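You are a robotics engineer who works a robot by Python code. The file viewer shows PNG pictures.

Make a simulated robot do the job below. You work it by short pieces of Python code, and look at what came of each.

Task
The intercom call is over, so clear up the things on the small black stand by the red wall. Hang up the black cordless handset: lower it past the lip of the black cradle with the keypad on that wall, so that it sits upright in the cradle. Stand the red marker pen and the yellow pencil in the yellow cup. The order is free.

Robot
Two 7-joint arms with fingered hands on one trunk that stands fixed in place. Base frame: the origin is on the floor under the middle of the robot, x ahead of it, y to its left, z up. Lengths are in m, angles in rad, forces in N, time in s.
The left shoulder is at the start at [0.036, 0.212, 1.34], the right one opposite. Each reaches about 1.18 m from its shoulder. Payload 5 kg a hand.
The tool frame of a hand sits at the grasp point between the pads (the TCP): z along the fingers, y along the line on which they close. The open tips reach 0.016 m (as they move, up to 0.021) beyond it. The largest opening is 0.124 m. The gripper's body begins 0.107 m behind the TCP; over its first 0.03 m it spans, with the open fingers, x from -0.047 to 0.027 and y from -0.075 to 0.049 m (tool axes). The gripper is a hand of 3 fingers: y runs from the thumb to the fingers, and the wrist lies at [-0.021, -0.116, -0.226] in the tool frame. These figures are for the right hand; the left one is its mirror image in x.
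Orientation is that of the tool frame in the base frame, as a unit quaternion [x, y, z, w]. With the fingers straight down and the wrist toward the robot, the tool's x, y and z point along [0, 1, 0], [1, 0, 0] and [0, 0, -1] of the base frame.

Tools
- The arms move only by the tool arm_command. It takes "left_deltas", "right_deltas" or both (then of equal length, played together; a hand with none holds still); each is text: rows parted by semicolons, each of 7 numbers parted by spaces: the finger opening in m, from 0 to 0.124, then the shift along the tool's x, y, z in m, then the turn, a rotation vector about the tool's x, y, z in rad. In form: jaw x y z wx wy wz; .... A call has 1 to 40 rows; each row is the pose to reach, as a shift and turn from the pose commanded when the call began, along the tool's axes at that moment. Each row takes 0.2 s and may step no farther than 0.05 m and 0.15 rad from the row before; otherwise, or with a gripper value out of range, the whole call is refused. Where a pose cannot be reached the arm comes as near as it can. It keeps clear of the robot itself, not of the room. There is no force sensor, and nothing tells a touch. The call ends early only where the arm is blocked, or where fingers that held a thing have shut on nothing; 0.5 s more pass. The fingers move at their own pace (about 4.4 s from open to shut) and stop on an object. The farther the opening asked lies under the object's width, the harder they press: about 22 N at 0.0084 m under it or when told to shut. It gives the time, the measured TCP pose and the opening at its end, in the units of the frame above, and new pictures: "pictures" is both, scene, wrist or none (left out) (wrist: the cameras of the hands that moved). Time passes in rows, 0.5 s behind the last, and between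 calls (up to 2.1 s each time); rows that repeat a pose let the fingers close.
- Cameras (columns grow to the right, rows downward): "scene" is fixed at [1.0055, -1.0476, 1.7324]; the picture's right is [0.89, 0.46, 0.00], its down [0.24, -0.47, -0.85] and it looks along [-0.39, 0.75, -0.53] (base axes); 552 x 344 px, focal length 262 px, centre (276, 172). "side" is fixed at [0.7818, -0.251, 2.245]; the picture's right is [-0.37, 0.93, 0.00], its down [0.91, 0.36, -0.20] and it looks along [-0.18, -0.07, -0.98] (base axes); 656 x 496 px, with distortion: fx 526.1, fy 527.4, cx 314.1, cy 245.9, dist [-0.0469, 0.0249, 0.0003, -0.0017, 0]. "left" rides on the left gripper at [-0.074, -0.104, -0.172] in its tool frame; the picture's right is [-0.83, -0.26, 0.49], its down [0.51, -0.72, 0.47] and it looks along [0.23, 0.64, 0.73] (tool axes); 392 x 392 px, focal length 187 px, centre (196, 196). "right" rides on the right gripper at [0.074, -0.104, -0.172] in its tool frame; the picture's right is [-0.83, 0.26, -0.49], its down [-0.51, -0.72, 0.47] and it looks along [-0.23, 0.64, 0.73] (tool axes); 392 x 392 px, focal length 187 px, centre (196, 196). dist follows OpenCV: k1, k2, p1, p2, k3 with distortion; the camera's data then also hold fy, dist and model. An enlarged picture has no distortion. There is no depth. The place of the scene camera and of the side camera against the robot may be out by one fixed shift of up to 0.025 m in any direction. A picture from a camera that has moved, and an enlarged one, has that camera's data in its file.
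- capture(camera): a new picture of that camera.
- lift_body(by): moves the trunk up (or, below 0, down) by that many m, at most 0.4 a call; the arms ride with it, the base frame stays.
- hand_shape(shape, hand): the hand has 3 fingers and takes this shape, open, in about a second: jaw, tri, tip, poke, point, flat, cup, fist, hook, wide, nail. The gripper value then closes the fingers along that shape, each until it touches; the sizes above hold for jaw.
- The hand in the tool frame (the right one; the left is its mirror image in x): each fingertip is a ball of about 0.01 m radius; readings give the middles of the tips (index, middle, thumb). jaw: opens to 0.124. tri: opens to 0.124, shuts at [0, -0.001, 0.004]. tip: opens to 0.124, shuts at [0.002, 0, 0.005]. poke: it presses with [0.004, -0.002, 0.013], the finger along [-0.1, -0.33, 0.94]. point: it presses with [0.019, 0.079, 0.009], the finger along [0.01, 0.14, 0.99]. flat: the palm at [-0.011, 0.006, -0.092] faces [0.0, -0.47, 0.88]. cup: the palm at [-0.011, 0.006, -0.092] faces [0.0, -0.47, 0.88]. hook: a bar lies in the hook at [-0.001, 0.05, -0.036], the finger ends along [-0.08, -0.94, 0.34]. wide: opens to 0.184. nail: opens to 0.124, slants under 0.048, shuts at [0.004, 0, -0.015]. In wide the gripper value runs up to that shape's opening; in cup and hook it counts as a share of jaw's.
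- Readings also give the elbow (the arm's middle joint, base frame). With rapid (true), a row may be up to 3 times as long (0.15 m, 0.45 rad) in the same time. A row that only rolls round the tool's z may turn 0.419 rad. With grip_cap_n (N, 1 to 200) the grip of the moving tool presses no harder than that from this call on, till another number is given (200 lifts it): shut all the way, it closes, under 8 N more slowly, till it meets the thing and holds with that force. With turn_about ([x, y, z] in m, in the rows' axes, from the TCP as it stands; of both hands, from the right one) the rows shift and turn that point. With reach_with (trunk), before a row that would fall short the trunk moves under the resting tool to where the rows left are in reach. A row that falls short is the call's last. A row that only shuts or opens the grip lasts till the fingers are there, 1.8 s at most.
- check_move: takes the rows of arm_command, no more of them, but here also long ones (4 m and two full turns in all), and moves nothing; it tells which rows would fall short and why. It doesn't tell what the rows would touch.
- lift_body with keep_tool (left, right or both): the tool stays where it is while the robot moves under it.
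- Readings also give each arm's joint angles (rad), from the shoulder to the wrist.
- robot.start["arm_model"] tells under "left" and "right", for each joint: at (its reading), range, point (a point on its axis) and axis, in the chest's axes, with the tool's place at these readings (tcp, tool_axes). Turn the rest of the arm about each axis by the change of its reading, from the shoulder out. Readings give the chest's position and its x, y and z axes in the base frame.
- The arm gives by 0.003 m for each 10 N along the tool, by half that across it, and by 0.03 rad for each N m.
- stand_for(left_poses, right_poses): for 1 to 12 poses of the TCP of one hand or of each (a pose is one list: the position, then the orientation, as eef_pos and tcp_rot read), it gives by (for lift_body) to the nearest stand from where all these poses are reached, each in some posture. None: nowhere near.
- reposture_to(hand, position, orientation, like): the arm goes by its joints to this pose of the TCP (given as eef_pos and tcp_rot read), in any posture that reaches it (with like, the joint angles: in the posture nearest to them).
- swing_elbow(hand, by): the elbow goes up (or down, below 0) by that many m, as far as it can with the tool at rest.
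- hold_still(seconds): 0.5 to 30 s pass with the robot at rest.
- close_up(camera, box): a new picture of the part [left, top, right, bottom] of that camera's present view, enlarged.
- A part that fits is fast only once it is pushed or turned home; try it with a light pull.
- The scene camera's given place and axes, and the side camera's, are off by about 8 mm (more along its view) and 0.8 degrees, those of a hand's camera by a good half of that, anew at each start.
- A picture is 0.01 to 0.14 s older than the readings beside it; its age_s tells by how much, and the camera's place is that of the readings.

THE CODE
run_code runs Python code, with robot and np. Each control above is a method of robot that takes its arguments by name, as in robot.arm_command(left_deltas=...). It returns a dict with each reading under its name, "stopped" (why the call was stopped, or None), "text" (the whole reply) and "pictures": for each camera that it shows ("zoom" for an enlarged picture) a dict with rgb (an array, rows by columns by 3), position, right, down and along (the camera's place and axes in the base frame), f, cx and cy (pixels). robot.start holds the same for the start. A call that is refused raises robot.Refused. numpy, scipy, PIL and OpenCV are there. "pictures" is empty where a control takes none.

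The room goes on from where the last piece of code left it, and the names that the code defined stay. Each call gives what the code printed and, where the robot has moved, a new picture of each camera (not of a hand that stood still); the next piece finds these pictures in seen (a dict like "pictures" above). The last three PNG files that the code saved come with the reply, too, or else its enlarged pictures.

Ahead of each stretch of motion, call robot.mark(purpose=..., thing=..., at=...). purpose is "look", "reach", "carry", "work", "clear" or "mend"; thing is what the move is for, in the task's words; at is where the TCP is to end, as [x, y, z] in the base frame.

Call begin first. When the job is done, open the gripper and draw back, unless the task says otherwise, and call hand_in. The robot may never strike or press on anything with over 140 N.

Request:
begin()

```text
The code runs in /workdir/runs/start0.
t: 0.0
left_eef_pos: [0.3042, 0.0697, 0.8288]
left_tcp_rot: [0.643, 0.74, -0.039, 0.193]
left_finger_gap: 0.1234
left_shape: jaw
left_fingertips: [[-0.009, 0.0711, 0.0048], [0.015, 0.0709, 0.0048], [-0.0003, -0.0725, 0.0017]]
left_joint angles: [-0.621, -0.223, -0.129, 2.51, 0.086, -0.768, 0.023]
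left_elbow: [-0.3024, 0.0993, 1.0238]
right_eef_pos: [0.5579, -0.5769, 1.5384]
right_tcp_rot: [0.707, 0.707, 0.001, 0.001]
right_finger_gap: 0.1239
right_shape: jaw
right_fingertips: [[0.0086, 0.0713, 0.0043], [-0.016, 0.0722, 0.0059], [-0.0001, -0.0721, 0.0021]]
right_joint angles: [0.375, 2.039, 0.353, 1.567, 1.977, -1.349, 0.157]
right_elbow: [0.0458, -0.6348, 1.5681]
trunk travel left (down, up): [-0.524, 0.04]
chest position: [0.0161, -0.0001, 1.3454]
chest axes: [[0.9635, 0.0004, -0.2677], [-0.0004, 1.0, 0.0], [0.2677, 0.0001, 0.9635]]
at 0 s; pictures: scene, right, left, side
```

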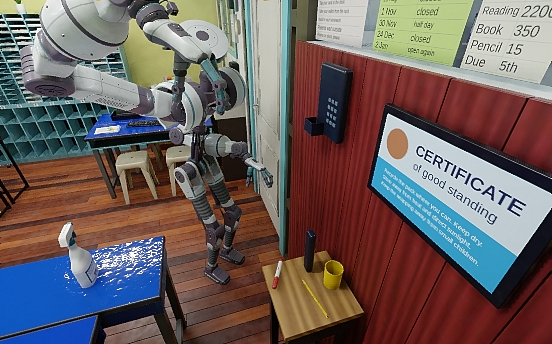

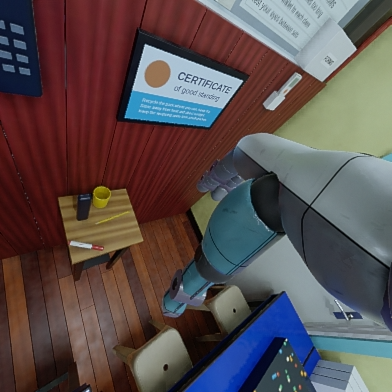

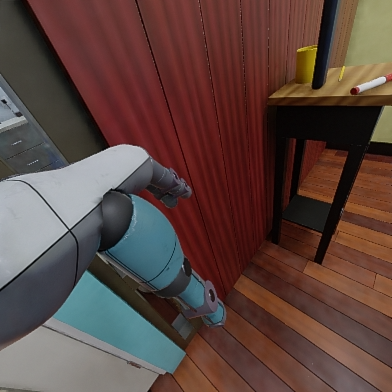

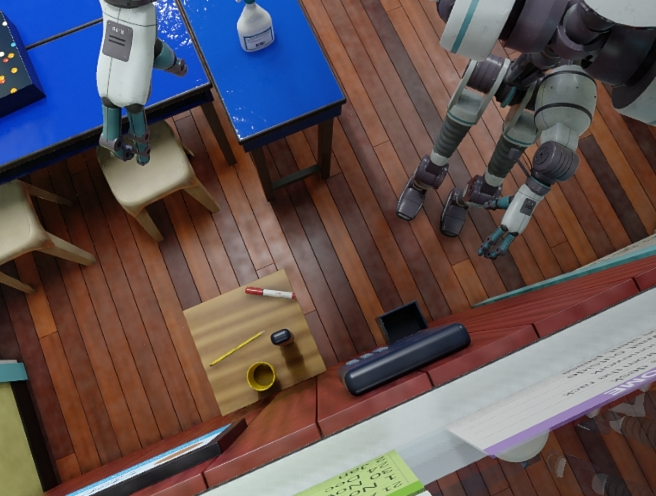

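```python
print(robot.start.keys())
for k,v in robot.start['pictures'].items():
    print(k,{a:b for a,b in v.items() if a!='rgb'}, v['rgb'].shape)
import json
print(robot.start['arm_model'])
from PIL import Image
def save(p,name): Image.fromarray(p['rgb']).save(name)
Z={}
r=robot.close_up(camera='side',box=[170,255,340,425]); Z['side_stand']=r['pictures']['zoom']; print(r['text'])
r=robot.close_up(camera='side',box=[330,280,480,410]); Z['side_cradle']=r['pictures']['zoom']
r=robot.close_up(camera='scene',box=[250,220,370,344]); Z['scene_stand']=r['pictures']['zoom']
for k,v in Z.items(): print(k,{a:b for a,b in v.items() if a!='rgb'}, v['rgb'].shape)
```

```text
dict_keys(['stopped', 'text', 't', 'left_eef_pos', 'left_tcp_rot', 'left_finger_gap', 'left_shape', 'left_fingertips', 'left_joint angles', 'left_elbow', 'right_eef_pos', 'right_tcp_rot', 'right_finger_gap', 'right_shape', 'right_fingertips', 'right_joint angles', 'right_elbow', 'trunk travel left (down, up)', 'chest position', 'chest axes', 'pictures', 'arm_model'])
scene {'position': array([ 1.0055, -1.0476,  1.7324]), 'right': array([0.8867, 0.4624, 0.    ]), 'down': array([ 0.2438, -0.4676, -0.8496]), 'along': array([-0.3928,  0.7534, -0.5274]), 'f': 262.4, 'cx': 276.0, 'cy': 172.0, 'age_s': 0.102} (344, 552, 3)
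right {'position': array([ 0.4547, -0.5021,  1.708 ]), 'right': array([ 0.2609, -0.8306,  0.492 ]), 'down': array([-0.7215, -0.5063, -0.4723]), 'along': array([ 0.6414, -0.2317, -0.7314]), 'f': 187.2, 'cx': 196.0, 'cy': 196.0, 'age_s': 0.106} (392, 392, 3)
left {'position': array([0.1709, 0.035 , 0.9916]), 'right': array([-0.0542, -0.973 , -0.2244]), 'down': array([-0.6367,  0.2068, -0.7429]), 'along': array([ 0.7692,  0.1026, -0.6308]), 'f': 187.2, 'cx': 196.0, 'cy': 196.0, 'age_s': 0.132} (392, 392, 3)
side {'position': array([ 0.7818, -0.251 ,  2.245 ]), 'right': array([-0.3676,  0.93  ,  0.    ]), 'down': array([ 0.9117,  0.3604, -0.1973]), 'along': array([-0.1834, -0.0725, -0.9804]), 'f': 526.1, 'cx': 314.1, 'cy': 245.9, 'fy': 527.4, 'dist': array([-0.0469,  0.0249,  0.0003, -0.0017,  0.    ]), 'model': 'radial', 'age_s': 0.1} (496, 656, 3)
{'left': {'at': [-0.62064, -0.22393, -0.12933, 2.50996, 0.08465, -0.76812, 0.02339], 'range': [[-1.15192, 2.96706], [-0.40143, 2.56563], [-2.56563, 2.56563], [0.03491, 2.51327], [-2.86234, 2.86234], [-2.00713, 2.00713], [-3.00197, 3.00197]], 'point': [[0.02, 0.1279, 0.0], [0.02, 0.2117, 0.0], [-0.0614, 0.1799, -0.1138], [-0.2217, 0.101, -0.3993], [-0.0765, 0.1075, -0.3879], [0.2069, 0.139, -0.2938], [0.2568, 0.1312, -0.3154]], 'axis': [[0.0, -1.0, 0.0], [0.8135, 0.0, -0.5816], [0.5671, 0.2221, 0.7932], [0.0232, -0.9669, 0.2541], [-0.9438, -0.105, -0.3134], [-0.0048, -0.9438, 0.3306], [-0.9085, 0.1423, 0.393]], 'slides': [False, False, False, False, False, False, False], 'tcp': [0.4158, 0.0696, -0.4212], 'tool_axes': [[-0.005, 0.9365, -0.3506], [0.8805, 0.1703, 0.4424], [0.474, -0.3065, -0.8255]]}, 'right': {'at': [0.37525, 2.03854, 0.35221, 1.56678, 1.97816, -1.34896, 0.15656], 'range': [[-1.15192, 2.96706], [-0.40143, 2.56563],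 [-2.56563, 2.56563], [0.03491, 2.51327], [-2.86234, 2.86234], [-2.00713, 2.00713], [-3.00197, 3.00197]], 'point': [[0.02, -0.128, 0.0], [0.02, -0.2117, 0.0], [-0.0037, -0.3398, 0.0602], [-0.0318, -0.6332, 0.2233], [0.0696, -0.6438, 0.3276], [0.2977, -0.5982, 0.5175], [0.3414, -0.5982, 0.4841]], 'axis': [[0.0, -1.0, 0.0], [-0.9304, 0.0, -0.3665], [-0.1652, -0.8926, 0.4195], [-0.628, 0.4232, 0.6531], [0.7598, 0.1519, 0.6322], [0.0942, -0.9878, 0.1241], [0.7947, -0.0004, -0.607]], 'slides': [False, False, False, False, False, False, False], 'tcp': [0.47, -0.5769, 0.3315], 'tool_axes': [[0.0004, 1.0, -0.0001], [0.963, -0.0004, 0.2694], [0.2694, -0.0002, -0.963]]}}
2.94 times; it has an f, cx and cy of its own
side_stand {'position': array([ 0.7818, -0.251 ,  2.245 ]), 'right': array([-0.3676,  0.93  ,  0.    ]), 'down': array([ 0.9117,  0.3604, -0.1973]), 'along': array([-0.1834, -0.0725, -0.9804]), 'f': 1545.1, 'cx': 502.3, 'cy': -26.7, 'age_s': 0.1} (502, 656, 3)
side_cradle {'position': array([ 0.7818, -0.251 ,  2.245 ]), 'right': array([-0.3676,  0.93  ,  0.    ]), 'down': array([ 0.9117,  0.3604, -0.1973]), 'along': array([-0.1834, -0.0725, -0.9804]), 'f': 2011.7, 'cx': -22.9, 'cy': -130.1, 'age_s': 0.1} (502, 656, 3)
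scene_stand {'position': array([ 1.0055, -1.0476,  1.7324]), 'right': array([0.8867, 0.4624, 0.    ]), 'down': array([ 0.2438, -0.4676, -0.8496]), 'along': array([-0.3928,  0.7534, -0.5274]), 'f': 727.9, 'cx': 181.7, 'cy': -133.2, 'age_s': 0.102} (344, 552, 3)
at 0 s; pictures: 002_zoom.png, 003_zoom.png, 004_zoom.png
```

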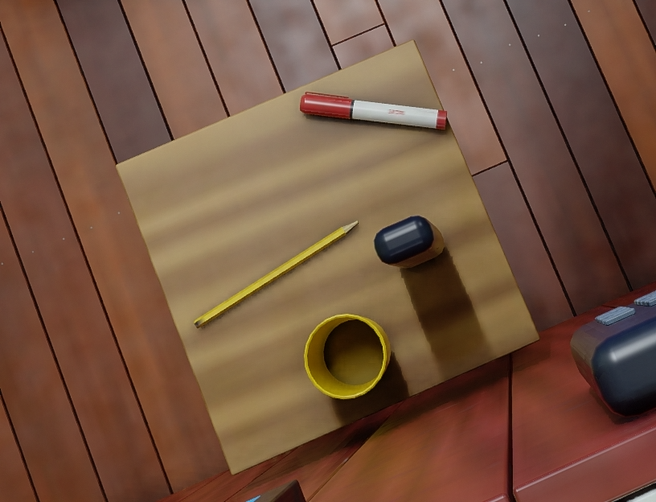

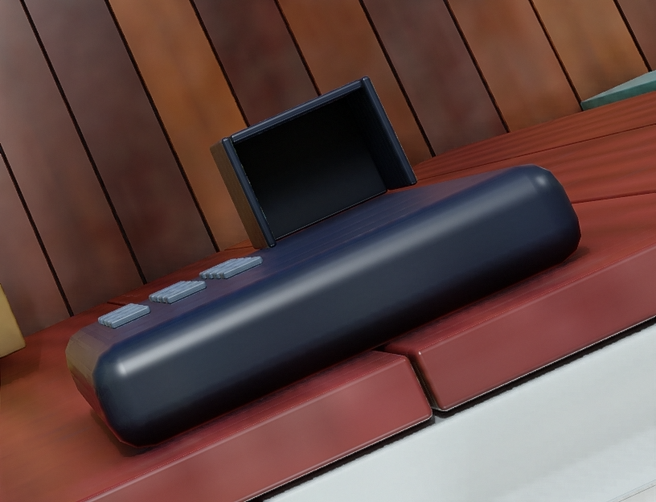

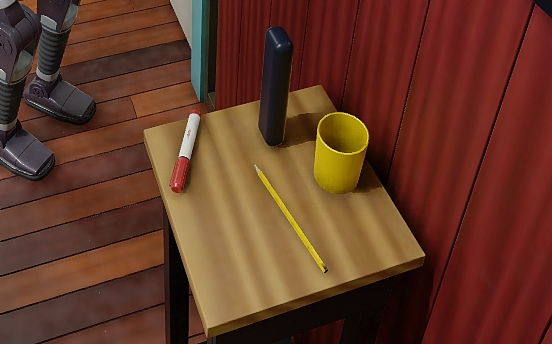

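```python
r=robot.close_up(camera='scene',box=[285,55,375,150]); Z['scene_cradle']=r['pictures']['zoom']
r=robot.close_up(camera='right',box=[50,175,150,275]); Z['right_stand']=r['pictures']['zoom']
r=robot.close_up(camera='left',box=[262,0,392,130]); Z['left_stand']=r['pictures']['zoom']
for k,v in Z.items(): print(k,{a:b for a,b in v.items() if a!='rgb'}, v['rgb'].shape)
```

```text
side_stand {'position': array([ 0.7818, -0.251 ,  2.245 ]), 'right': array([-0.3676,  0.93  ,  0.    ]), 'down': array([ 0.9117,  0.3604, -0.1973]), 'along': array([-0.1834, -0.0725, -0.9804]), 'f': 1545.1, 'cx': 502.3, 'cy': -26.7, 'age_s': 0.1} (502, 656, 3)
side_cradle {'position': array([ 0.7818, -0.251 ,  2.245 ]), 'right': array([-0.3676,  0.93  ,  0.    ]), 'down': array([ 0.9117,  0.3604, -0.1973]), 'along': array([-0.1834, -0.0725, -0.9804]), 'f': 2011.7, 'cx': -22.9, 'cy': -130.1, 'age_s': 0.1} (502, 656, 3)
scene_stand {'position': array([ 1.0055, -1.0476,  1.7324]), 'right': array([0.8867, 0.4624, 0.    ]), 'down': array([ 0.2438, -0.4676, -0.8496]), 'along': array([-0.3928,  0.7534, -0.5274]), 'f': 727.9, 'cx': 181.7, 'cy': -133.2, 'age_s': 0.102} (344, 552, 3)
scene_cradle {'position': array([ 1.0055, -1.0476,  1.7324]), 'right': array([0.8867, 0.4624, 0.    ]), 'down': array([ 0.2438, -0.4676, -0.8496]), 'along': array([-0.3928,  0.7534, -0.5274]), 'f': 950.1, 'cx': 80.5, 'cy': 423.7, 'age_s': 0.102} (344, 552, 3)
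right_stand {'position': array([ 0.4547, -0.5021,  1.708 ]), 'right': array([ 0.2609, -0.8306,  0.492 ]), 'down': array([-0.7215, -0.5063, -0.4723]), 'along': array([ 0.6414, -0.2317, -0.7314]), 'f': 733.9, 'cx': 572.3, 'cy': 82.3, 'age_s': 0.106} (392, 392, 3)
left_stand {'position': array([0.1709, 0.035 , 0.9916]), 'right': array([-0.0542, -0.973 , -0.2244]), 'down': array([-0.6367,  0.2068, -0.7429]), 'along': array([ 0.7692,  0.1026, -0.6308]), 'f': 564.5, 'cx': -199.0, 'cy': 591.0, 'age_s': 0.132} (392, 392, 3)
at 0 s; pictures: 005_zoom.png, 006_zoom.png, 007_zoom.png
```

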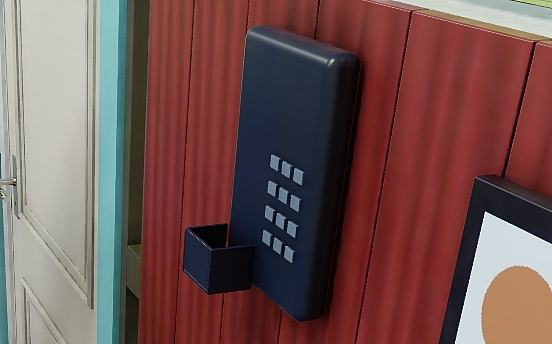

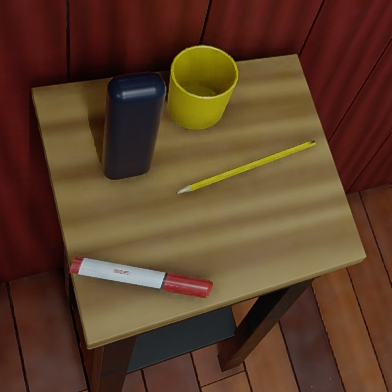

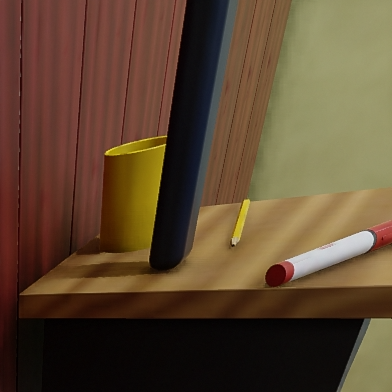

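```python
from scipy.spatial.transform import Rotation as Rot
from scipy.optimize import least_squares
np.set_printoptions(precision=4,suppress=True,linewidth=160)
def ray(c,u,v):
    d=c['along']+c['right']*(u-c['cx'])/c['f']+c['down']*(v-c['cy'])/c.get('fy',c['f'])
    return c['position'],d/np.linalg.norm(d)
def proj(c,p):
    q=np.asarray(p)-c['position']
    z=q@c['along']
    return np.stack([c['cx']+c['f']*(q@c['right'])/z, c['cy']+c.get('fy',c['f'])*(q@c['down'])/z],-1)
def tri(obs):
    A=np.zeros((3,3));b=np.zeros(3)
    for c,u,v in obs:
        o,d=ray(c,u,v);M=np.eye(3)-np.outer(d,d);A+=M;b+=M@o
    p=np.linalg.solve(A,b)
    return p,[np.round(proj(c,p)-[u,v],1).tolist() for c,u,v in obs]
def onz(c,u,v,z):
    o,d=ray(c,u,v);return o+d*(z-o[2])/d[2]
S,C,R,L=Z['side_stand'],Z['scene_stand'],Z['right_stand'],Z['left_stand']
pts={'A':[(S,414,40),(C,144,129),(R,87,345)],'B':[(S,117,165),(C,207,329),(R,366,256)],'C':[(S,232,474),(C,425,256),(R,298,54)],'D':[(S,539,339),(C,321,85),(R,32,88),(L,19,294)],
'ptip':[(S,358,222),(C,254,165),(R,177,193),(L,232,245)],'pend':[(S,195,325),(C,326,271),(R,316,143),(L,247,200)],
'mcap':[(S,301,102),(C,176,190),(R,212,289)],'mend':[(S,447,120),(C,196,112),(R,71,265),(L,275,275)],
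'cup':[(S,347,356),(C,342,133),(R,204,71)],'htop':[(S,403,238),(C,279,34),(R,136,85)]}
for k,o in pts.items(): print(k,*tri(o))
SC,CC=Z['side_cradle'],Z['scene_cradle']
for k,o in {'lipR':[(SC,226,139),(CC,211,250)],'lipL':[(SC,366,77),(CC,186,229)],'backR':[(SC,272,246),(CC,253,246)],'backL':[(SC,414,183),(CC,228,224)]}.items(): print(k,*tri(o))
```

```text
A [ 0.607  -0.4084  0.7913] [[1.9, 7.7], [0.6, -3.3], [4.4, 8.3]]
B [ 0.8204 -0.6227  0.7872] [[1.6, 9.7], [1.1, -5.5], [4.4, 8.3]]
C [ 1.0344 -0.4108  0.7904] [[2.1, 9.8], [-1.9, -4.9], [4.2, 6.0]]
D [ 0.8214 -0.1969  0.7935] [[2.4, 8.6], [-0.7, -4.3], [5.1, 5.6], [2.4, 1.4]]
ptip [ 0.785  -0.391   0.7987] [[2.1, 8.7], [1.0, -5.0], [4.3, 5.6], [4.5, 1.5]]
pend [ 0.926  -0.4934  0.7988] [[1.9, 9.6], [-0.6, -6.1], [4.2, 3.9], [3.8, 1.8]]
mcap [ 0.7028 -0.4834  0.801 ] [[1.5, 9.2], [0.4, -4.2], [4.1, 8.5]]
mend [ 0.6676 -0.3498  0.8042] [[1.7, 8.4], [0.3, -4.3], [4.9, 6.1], [3.2, 1.6]]
cup [ 0.8927 -0.3476  0.883 ] [[2.7, 8.8], [-0.7, -4.3], [5.1, 7.3]]
htop [ 0.7823 -0.332   1.007 ] [[3.6, 8.4], [-1.4, -3.3], [6.0, 6.5]]
lipR [ 0.6936 -0.1707  1.3706] [[-0.6, 11.7], [-4.7, -0.6]]
lipL [ 0.6464 -0.1231  1.3696] [[-0.4, 12.5], [-4.8, -0.7]]
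backR [ 0.7281 -0.1369  1.3692] [[-0.7, 9.7], [-3.8, -0.3]]
backL [ 0.6819 -0.0889  1.37  ] [[-0.6, 12.6], [-4.7, -0.5]]
at 0 s; pictures: none, as the robot has not moved
```

```python
from PIL import ImageDraw
st=robot.start
def tips(r,h):
    Rm=Rot.from_quat(r[h+'_tcp_rot']).as_matrix()
    return np.array(r[h+'_eef_pos'])+np.array(r[h+'_fingertips'])@Rm.T
def draw(c,P,name,sc=1,rad=None,lines=()):
    im=Image.fromarray(c['rgb']); im=im.resize((im.width*sc,im.height*sc),Image.LANCZOS); d=ImageDraw.Draw(im)
    for p in P:
        u,v=proj(c,p)*sc
        rr=2 if rad is None else rad*c['f']*sc/((p-c['position'])@c['along'])
        d.ellipse([u-rr,v-rr,u+rr,v+rr],outline=(0,255,0))
    for a,b in lines:
        if (np.array(a)-c['position'])@c['along']>0.01 and (np.array(b)-c['position'])@c['along']>0.01:
            d.line([*(proj(c,a)*sc),*(proj(c,b)*sc)],fill=(0,255,255))
    if name: im.save(name)
    return im
ims=[]
for cam in ['side','scene']:
  for h in ['right','left']:
    T=tips(st,h); uv=proj(st['pictures'][cam],T).mean(0)
    w=55 if cam=='side' else (46 if h=='right' else 30)
    z=robot.close_up(camera=cam,box=[int(uv[0]-w),int(uv[1]-w*.75),int(uv[0]+w),int(uv[1]+w*.75)])['pictures']['zoom']
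    Z[cam+'_'+h]=z; print(cam,h,proj(z,T))
    ims.append(draw(z,T,None,rad=0.01))
W=Image.new('RGB',(1312,850))
W.paste(ims[0],(0,0));W.paste(ims[1],(656,0));W.paste(ims[2],(0,502));W.paste(ims[3],(656,502));W.save('a.png')
W=Image.new('RGB',(1568,784))
for i,h in enumerate(['right','left']):
    W.paste(draw(st['pictures'][h],tips(st,h),None,sc=2,rad=0.01),(784*i,0))
W.save('b.png')
```

```text
side right [[298.1098 443.1524]
 [206.7187 413.3221]
 [508.8379 -78.6428]]
side left [[295.5473 337.2251]
 [337.842  352.8089]
 [338.1212  68.8175]]
scene right [[371.0945 183.9258]
 [340.6213 203.1284]
 [129.5844 143.0908]]
scene left [[329.7463 179.4225]
 [340.7704 172.6088]
 [168.6585 171.037 ]]
at 0 s; pictures: a.png, b.png
```

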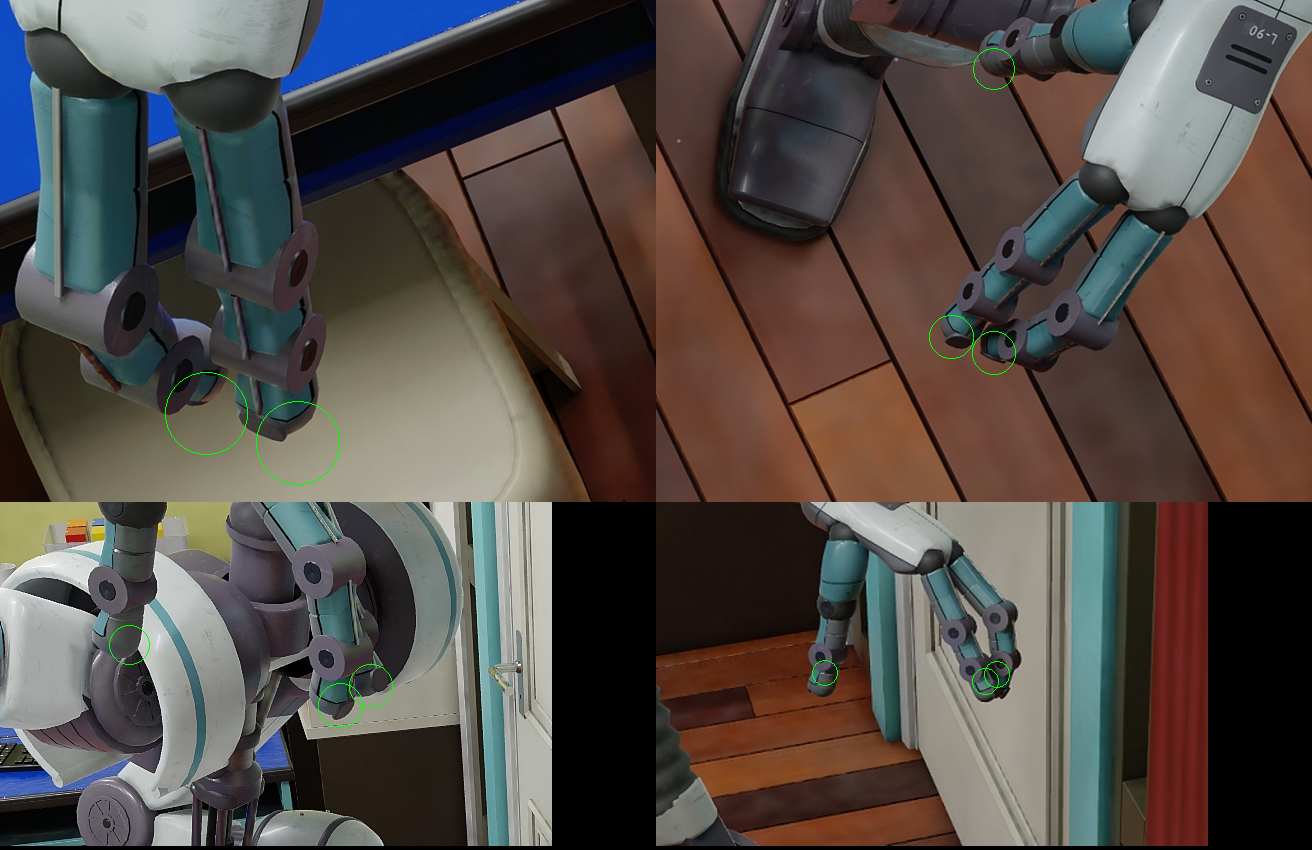

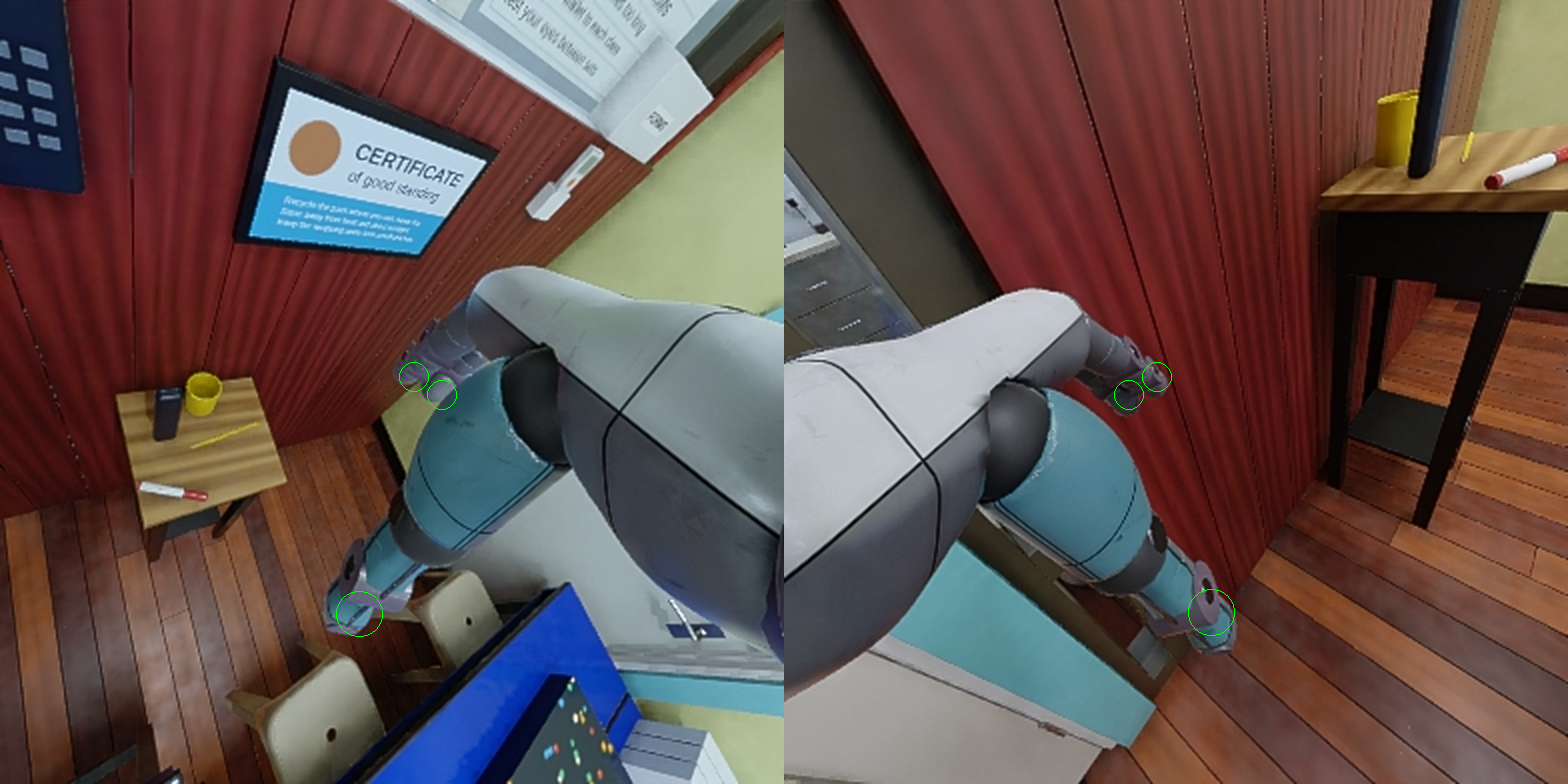

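```python
def cu(cam,P,w,h=None,key=None,ref=None):
    c=(ref or CUR)[cam]
    u,v=proj(c,np.array(P))
    H,Wd=c['rgb'].shape[:2]
    if h is None: h=w*H/Wd
    u=np.clip(u,w,Wd-w); v=np.clip(v,h,H-h)
    z=robot.close_up(camera=cam,box=[int(round(u-w)),int(round(v-h)),int(round(u+w)),int(round(v+h))])['pictures']['zoom']
    z['cam']=cam
    if key: Z[key]=z
    return z
CUR=dict(robot.start['pictures'])
for k in Z: Z[k]['cam']=k.split('_')[0]
for k in CUR: CUR[k]['cam']=k
def big(c,name,sc=2,gamma=1.0):
    a=(255*(c['rgb']/255.)**gamma).astype(np.uint8)
    im=Image.fromarray(a); im=im.resize((im.width*sc,im.height*sc),Image.LANCZOS)
    if name: im.save(name)
    return im
big(cu('side',[0.83,-0.345,0.9],55,key='s1'),'a.png',gamma=0.7)
big(cu('scene',[0.82,-0.335,0.895],55,key='c1'),'b.png',gamma=0.7)
big(cu('right',[0.82,-0.345,0.89],33,key='r1'),'c.png',gamma=0.6)
```

```text
at 0 s; pictures: a.png, b.png, c.png
```

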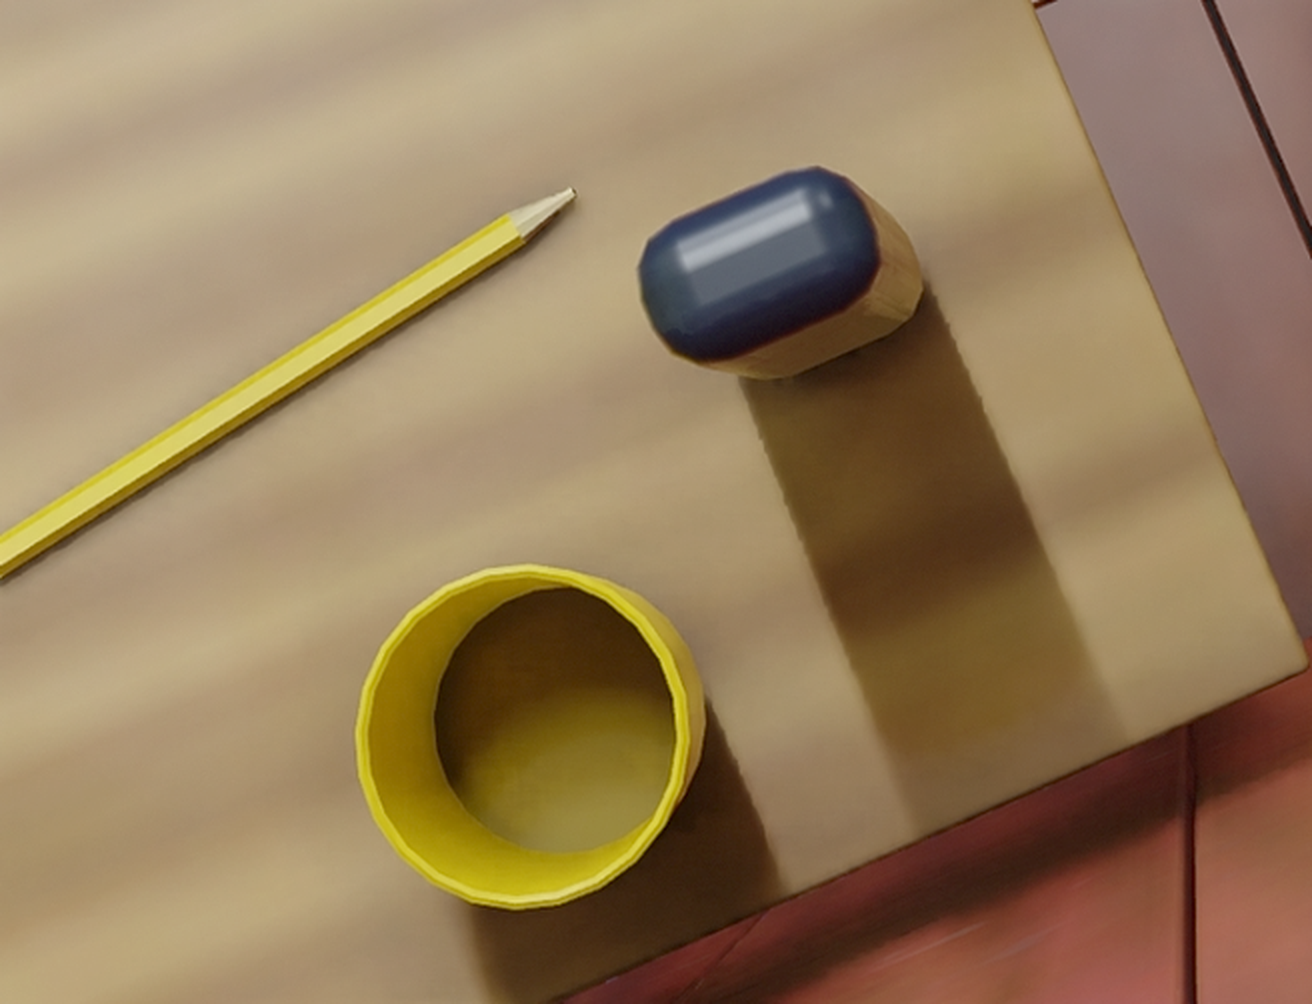

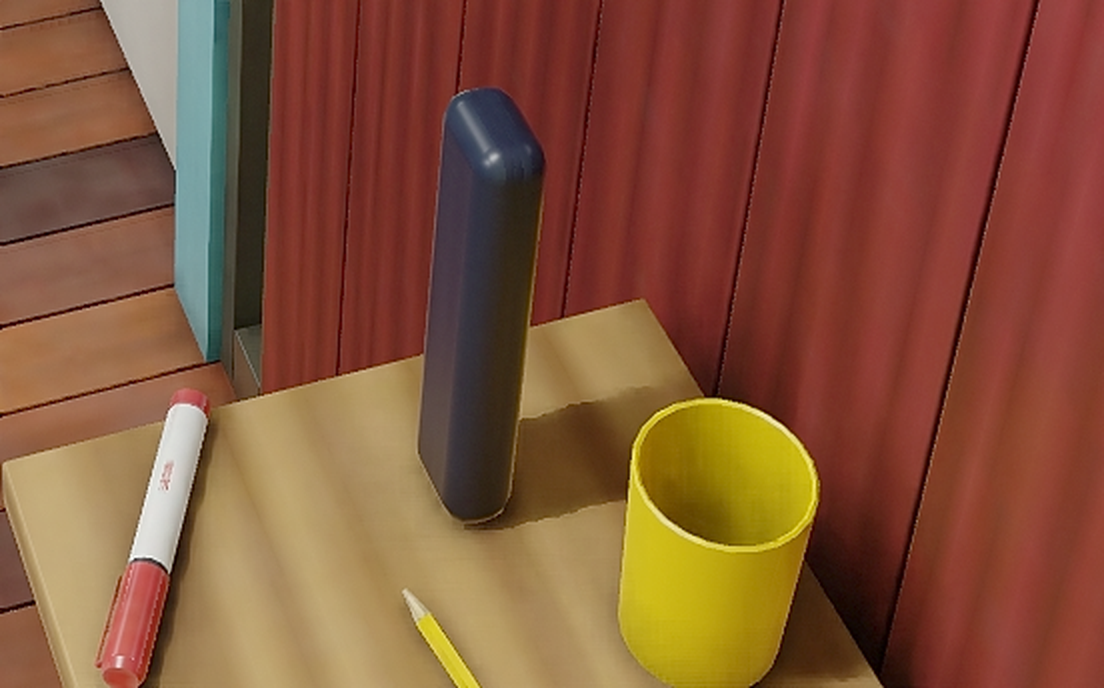

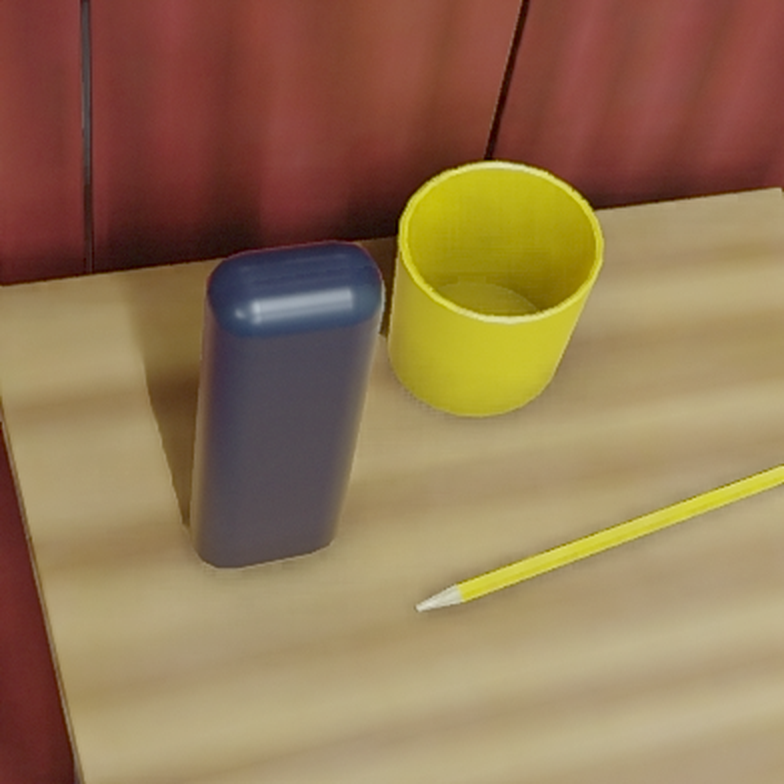

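```python
big(cu('side',[0.71,-0.15,1.39],55,key='s2'),'a.png',gamma=0.55)
big(cu('scene',[0.70,-0.14,1.38],50,key='c2'),'b.png',gamma=0.55)
z=robot.close_up(camera='right',box=[0,0,100,100])['pictures']['zoom'];z['cam']='right';Z['r2']=z
big(z,'c.png',gamma=0.6)
```

```text
at 0 s; pictures: a.png, b.png, c.png
```

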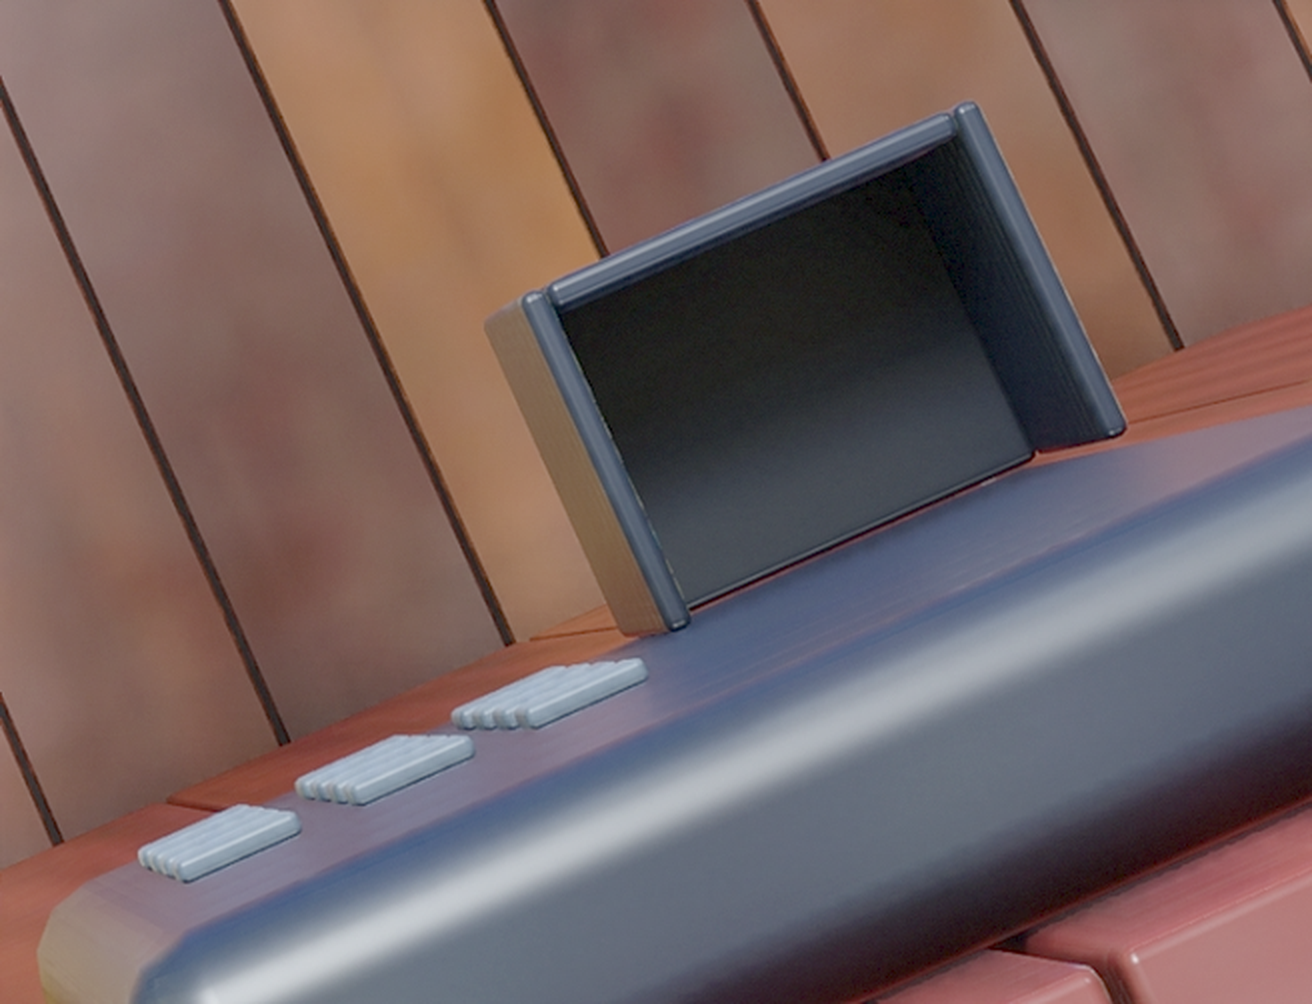

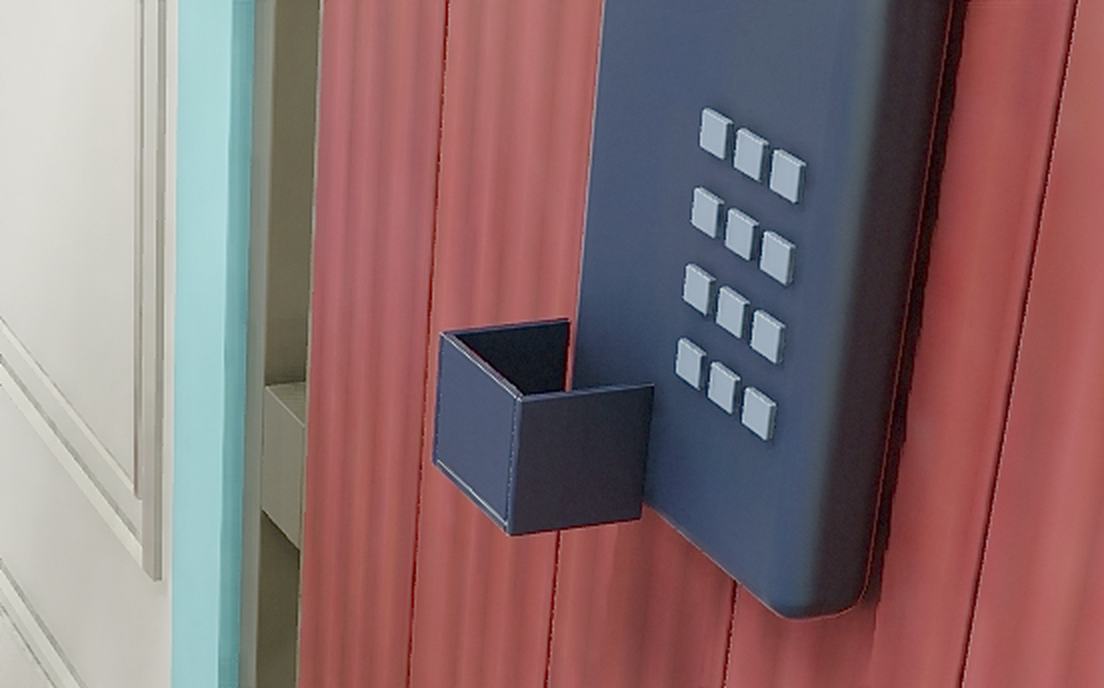

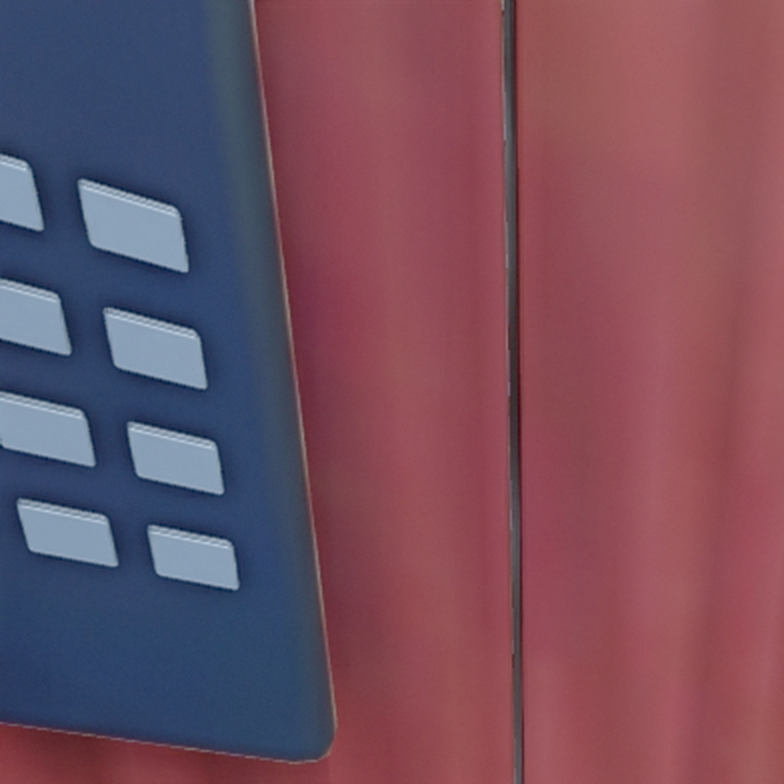

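```python
OBS=[]  # name, picture, u, v, sigma_px
def add(n,k,u,v,s=1.0,sc=1):
    c=Z[k] if isinstance(k,str) else k
    OBS.append((n,c,u/sc,v/sc,s))
for n in ['A','B','C','D','ptip','pend']:
    for c,u,v in pts[n]: add(n,c,u,v,1.2)
for n,k,u,v in [('D','s1',1308,668),('D','c1',643,298),('C','r1',779,187),('A','c1',3,463),('ptip','s1',575,191),('ptip','c1',405,591),('ptip','r1',417,608),
 ('cup','s1',523,737),('cup','c1',725,474),('cup','r1',501,240),
 ('lipR','s2',524,294),('lipL','s2',972,99),('backR','s2',672,633),('backL','s2',1128,430),('botR','s2',484,320),
 ('k3R','s2',174,866),('k3L','s2',293,812),('k2R','s2',349,789),('k2L','s2',466,736),('k1R','s2',523,711),('k1L','s2',641,659),('k12','s2',137,852),
 ('lipR','c2',521,399),('lipL','c2',442,333),('backR','c2',654,385),('backL','c2',569,319),('botR','c2',509,535),
 ('k3L','c2',773,150),('k3R','c2',799,168),('k2L','c2',737,129),('k2R','c2',761,146),('k1L','c2',703,109),('k1R','c2',726,125),('k12','c2',767,440),
 ('k3L','r2',79,186),('k3R','r2',179,212),('k2R','r2',30,167),('k12','r2',238,591)]:
    add(n,k,u,v,1.0,2)
KNOWN={}
TR,TL=tips(st,'right'),tips(st,'left')
for i in range(3): KNOWN['R%d'%i]=(TR[i],0.003); KNOWN['L%d'%i]=(TL[i],0.003)
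add('R0','side_right',278,402,8);add('R1','side_right',188,365,8)
add('L0','side_left',958-656,326,5);add('L1','side_left',1000-656,342,5);add('L2','side_left',998-656,55,6)
add('R0','scene_right',334,697-502,4);add('R1','scene_right',374,680-502,4);add('R2','scene_right',118,638-502,5)
add('L0','scene_left',984-656,689-502,3);add('L1','scene_left',998-656,684-502,3);add('L2','scene_left',821-656,683-502,3)
# index/middle order in scene: first printed is index
OBS=[o for o in OBS if not (o[1] is Z['scene_right'] and o[0] in('R0','R1'))]
add('R1','scene_right',334,697-502,4);add('R0','scene_right',368,678-502,6)
CAMS=['scene','side','right','left']
COR={k:np.zeros(6) for k in CAMS}
def fix(c,cor=None):
    x=(cor or COR)[c['cam']]
    M=np.stack([c['right'],c['down'],c['along']],1)
    M2=M@Rot.from_rotvec(x[3:]).as_matrix()
    d=dict(c); d['position']=c['position']+M@x[:3]; d['right'],d['down'],d['along']=M2.T
    return d
LEVEL=[['A','B','C','D'],['lipR','lipL','backR','backL'],['k3R','k1L']]
VERT=[('lipR','botR'),('k3R','k12')]
def BA(verbose=True):
    global COR,PT
    names=sorted(set(o[0] for o in OBS))
    P0=[]
    for n in names:
        P0.append(KNOWN[n][0] if n in KNOWN else tri([(fix(c),u,v) for m,c,u,v,s in OBS if m==n])[0])
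    idx={n:i for i,n in enumerate(names)}
    def unpack(x): return {k:x[6*i:6*i+6] for i,k in enumerate(CAMS)},x[24:27],x[27:].reshape(-1,3)
    def f(x):
        cor,sh,P=unpack(x); r=[]; cache={}
        for n,c,u,v,s in OBS:
            if id(c) not in cache: cache[id(c)]=fix(c,cor)
            r+=list((proj(cache[id(c)],P[idx[n]])-[u,v])/s)
        for k in CAMS:
            if k in('scene','side'):
                c=robot.start['pictures'][k];M=np.stack([c['right'],c['down'],c['along']],1)
                r+=list((cor[k][:3]-M.T@sh)/[.005,.005,.008])+list(cor[k][3:]/0.009)
            else: r+=list(cor[k][:3]/[.003,.003,.004])+list(cor[k][3:]/0.005)
        r+=list(sh/0.012)
        for n in KNOWN:
            if n in idx: r+=list((P[idx[n]]-KNOWN[n][0])/KNOWN[n][1])
        for g in LEVEL:
            zz=np.array([P[idx[n]][2] for n in g]); r+=list((zz-zz.mean())/0.0003)
        for a,b in VERT: r+=list((P[idx[a]]-P[idx[b]])[:2]/0.0003)
        return np.array(r)
    x0=np.concatenate([COR[k] for k in CAMS]+[np.zeros(3),np.ravel(P0)])
    s=least_squares(f,x0,loss='soft_l1',f_scale=2,x_scale=0.001)
    COR,sh,P=unpack(s.x); PT={n:P[idx[n]] for n in names}
    sd=np.sqrt(np.diag(np.linalg.inv(s.jac.T@s.jac)))
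    if verbose:
        print('cost',s.cost,'shift',sh)
        for k in CAMS: print(k,COR[k])
        for n in names: print(n,PT[n],sd[27+3*idx[n]:30+3*idx[n]],[(c['cam'][:2],np.round(proj(fix(c),PT[n])-[u,v],1).tolist()) for m,c,u,v,_ in OBS if m==n])
BA()
```

```text
cost 15.813353014335435 shift [ 0.0021  0.0093 -0.0089]
scene [ 0.003   0.004   0.0141  0.0067 -0.0022 -0.0041]
side [ 0.0085  0.0114  0.007   0.0019 -0.0055 -0.005 ]
right [ 0.0014  0.001  -0.0024 -0.0032  0.0042 -0.0029]
left [ 0.0007 -0.0001 -0.0016  0.0008  0.0017  0.0009]
A [ 0.6089 -0.4078  0.7967] [0.002  0.0018 0.0026] [('si', [0.2, -0.4]), ('sc', [-0.2, 0.6]), ('ri', [0.8, 0.0]), ('sc', [0.3, -0.7])]
B [ 0.8208 -0.6194  0.7967] [0.0025 0.0023 0.0026] [('si', [-0.8, 0.0]), ('sc', [0.5, -1.1]), ('ri', [0.1, 0.5])]
C [ 1.032  -0.408   0.7967] [0.0027 0.0024 0.0026] [('si', [0.1, 0.4]), ('sc', [-0.2, -0.2]), ('ri', [-1.3, 0.0]), ('ri', [0.7, 0.3])]
D [ 0.8204 -0.1967  0.7968] [0.002  0.002  0.0026] [('si', [0.7, 0.3]), ('sc', [-0.2, 0.0]), ('ri', [-0.3, 0.0]), ('le', [-0.2, -0.1]), ('si', [0.1, -0.3]), ('sc', [0.5, 1.2])]
L0 [0.3749 0.0723 0.8414] [0.0021 0.0021 0.0025] [('si', [-0.3, -2.6]), ('sc', [1.5, 0.7])]
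L1 [0.3732 0.0949 0.8326] [0.0021 0.0022 0.0025] [('si', [-0.4, -0.6]), ('sc', [-0.3, -0.2])]
L2 [0.2343 0.0555 0.8129] [0.0022 0.0023 0.0025] [('si', [0.7, -1.5]), ('sc', [1.1, -0.3])]
R0 [ 0.6305 -0.5672  1.534 ] [0.002  0.0021 0.0022] [('si', [-0.6, -2.3]), ('sc', [-0.6, 0.6])]
R1 [ 0.6303 -0.592   1.5325] [0.002 0.002 0.002] [('si', [-1.0, -0.1]), ('sc', [-0.4, 0.1])]
R2 [ 0.4857 -0.5772  1.5359] [0.0026 0.0026 0.0022] [('sc', [0.3, -0.4])]
backL [ 0.682  -0.084   1.3696] [0.0018 0.0021 0.0017] [('si', [-0.1, 0.2]), ('sc', [-0.6, -0.5])]
backR [ 0.7311 -0.1327  1.3696] [0.0018 0.002  0.0017] [('si', [-0.0, -0.2]), ('sc', [0.5, -0.1])]
botR [ 0.6959 -0.1676  1.3211] [0.0017 0.0019 0.0018] [('si', [0.3, -0.4]), ('sc', [-0.1, 0.1])]
cup [ 0.893  -0.3467  0.888 ] [0.0022 0.002  0.0026] [('si', [0.5, 0.0]), ('sc', [-0.1, -0.1]), ('ri', [0.8, 0.1])]
k12 [ 0.7857 -0.1905  1.3804] [0.0018 0.0021 0.0018] [('si', [-0.2, 0.1]), ('sc', [-0.8, 0.4]), ('ri', [0.4, -0.5])]
k1L [ 0.7418 -0.1471  1.4672] [0.0018 0.0022 0.0018] [('si', [0.0, -0.0]), ('sc', [0.1, 0.4])]
k1R [ 0.7529 -0.1581  1.4666] [0.0018 0.0022 0.0018] [('si', [0.0, -0.1]), ('sc', [0.2, 0.0])]
k2L [ 0.7582 -0.1636  1.4675] [0.0019 0.0021 0.0018] [('si', [0.0, -0.2]), ('sc', [0.5, 0.1])]
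k2R [ 0.7694 -0.1745  1.467 ] [0.0019 0.0021 0.0018] [('si', [-0.1, -0.1]), ('sc', [0.8, -0.6]), ('ri', [-0.3, 0.5])]
k3L [ 0.7744 -0.1798  1.4667] [0.0019 0.0021 0.0018] [('si', [-0.2, -0.2]), ('sc', [0.3, 1.2]), ('ri', [-0.1, -0.6])]
k3R [ 0.7857 -0.1907  1.4671] [0.0019 0.0021 0.0018] [('si', [0.4, -0.0]), ('sc', [0.4, -1.0]), ('ri', [0.1, 0.4])]
lipL [ 0.6472 -0.1192  1.3696] [0.0017 0.002  0.0017] [('si', [-0.1, 0.5]), ('sc', [-1.5, -0.4])]
lipR [ 0.6958 -0.1675  1.3697] [0.0017 0.0019 0.0017] [('si', [-0.2, 0.8]), ('sc', [-1.0, 0.4])]
pend [ 0.9248 -0.4916  0.8029] [0.0025 0.0023 0.0031] [('si', [-0.5, -0.5]), ('sc', [-0.4, 0.4]), ('ri', [-0.8, -1.3]), ('le', [-0.1, 0.1])]
ptip [ 0.7848 -0.3901  0.8019] [0.0021 0.0019 0.0027] [('si', [0.2, -0.3]), ('sc', [0.7, 0.2]), ('ri', [-0.5, -0.1]), ('le', [0.4, 0.0]), ('si', [-0.4, 0.3]), ('sc', [-0.1, -0.2]), ('ri', [-0.4, 0.2])]
at 0 s; pictures: none, as the robot has not moved
```

```python
E=np.array([1,-1,0])/2**.5; N=np.array([1,1,0])/2**.5; U=np.array([0,0,1.])
def W2B(e,n,z): return e*E+n*N+z*U
def B2W(p): return np.array([p@E,p@N,p[2]])
from scipy.spatial import ConvexHull
import itertools
def sdist_ray_box(c,u,v,corners):
    o,d=ray(c,u,v)
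    a=np.cross(d,[0.3,0.5,0.81]);a/=np.linalg.norm(a);b=np.cross(d,a)
    q=np.stack([(corners-o)@a,(corners-o)@b],1)
    h=q[ConvexHull(q).vertices]
    best=1e9;ins=True
    for i in range(len(h)):
        p0,p1=h[i],h[(i+1)%len(h)];t=np.clip(-p0@(p1-p0)/((p1-p0)@(p1-p0)),0,1)
        best=min(best,np.linalg.norm(p0+t*(p1-p0)))
        if (p1-p0)[0]*(-p0[1])-(p1-p0)[1]*(-p0[0])<0: ins=False
    return -best if ins else best
SIL=[(Z['s1'],u/2,v/2) for u,v in [(639,270),(648,240),(672,219),(730,194),(790,170),(817,166),(846,178),(905,228),(922,275),(910,318),(850,351),(770,379),(675,355),(647,315)]]
SIL+=[(Z['c1'],u/2,v/2) for u,v in [(480,88),(450,98),(441,140),(430,300),(418,450),(440,503),(475,523),(510,500),(528,330),(546,165),(525,118),(503,91)]]
SIL+=[(Z['r1'],u/2,v/2) for u,v in [(290,243),(230,255),(207,285),(198,420),(190,530),(215,567),(280,560),(333,540),(360,420),(385,295),(370,255),(340,240)]]
SIL+=[(Z['left_stand'],u,v) for u,v in [(186,2),(168,130),(149,255),(165,270),(193,250),(238,2)]]
def boxc(cen,Rm,hs): return np.array([cen+Rm@(np.array(s)*hs) for s in itertools.product([-1,1],repeat=3)])
def fit_handset():
    zt=PT['A'][2]
    def f(x):
        cx,cy,yaw,w,t,h,r=x
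        cs=boxc(np.array([cx,cy,zt+h/2]),Rot.from_euler('z',yaw).as_matrix(),np.array([w/2-r,t/2-r,h/2-r]))
        return [sdist_ray_box(fix(c),u,v,cs)-r for c,u,v in SIL]
    s=least_squares(f,[0.782,-0.331,-np.pi/4,0.047,0.032,0.21,0.01],x_scale=0.01)
    print(s.x,np.degrees(s.x[2]),np.round(s.fun*1000,1)); return s.x
HS=fit_handset()
for n in PT: print(n,B2W(PT[n]))
print('handset',B2W(np.array([*HS[:2],0])))
big(cu('side',[0.685,-0.417,0.805],55,key='s3'),'a.png')
big(cu('scene',[0.685,-0.417,0.805],46,key='c3'),'b.png')
big(cu('right',[0.685,-0.417,0.805],33,key='r3'),'c.png')
```

```text
[ 0.7851 -0.3303 -0.7818  0.0477  0.0304  0.2131  0.0132] -44.7944587851664 [-0.1  0.3  0.1  0.  -0.2  0.4  0.3  0.5  0.3  0.4  0.   0.1 -0.1 -0.1 -0.5  1.   0.5 -0.5 -0.8 -0.4 -0.2  0.9  0.1 -0.3 -0.6 -0.5  0.7  0.4  0.  -0.3 -0.2
 -0.6 -1.  -0.2 -0.2 -0.1 -0.2  0.1 -0.1 -0.8 -0.3 -1.   1.6 -0.1]
A [0.719  0.1422 0.7967]
B [1.0183 0.1424 0.7967]
C [1.0183 0.4412 0.7967]
D [0.7192 0.441  0.7968]
L0 [0.2139 0.3162 0.8414]
L1 [0.1968 0.3309 0.8326]
L2 [0.1264 0.205  0.8129]
R0 [0.8469 0.0447 1.534 ]
R1 [0.8643 0.0271 1.5325]
R2 [ 0.7516 -0.0648  1.5359]
backL [0.5417 0.4228 1.3696]
backR [0.6108 0.4231 1.3696]
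botR [0.6106 0.3736 1.3211]
cup [0.8766 0.3863 0.888 ]
k12 [0.6903 0.4208 1.3804]
k1L [0.6285 0.4205 1.4672]
k1R [0.6442 0.4205 1.4666]
k2L [0.6518 0.4205 1.4675]
k2R [0.6674 0.4207 1.467 ]
k3L [0.6747 0.4205 1.4667]
k3R [0.6904 0.4207 1.4671]
lipL [0.542  0.3733 1.3696]
lipR [0.6105 0.3735 1.3697]
pend [1.0015 0.3063 0.8029]
ptip [0.8308 0.2791 0.8019]
handset [0.7887 0.3216 0.    ]
at 0 s; pictures: a.png, b.png, c.png
```

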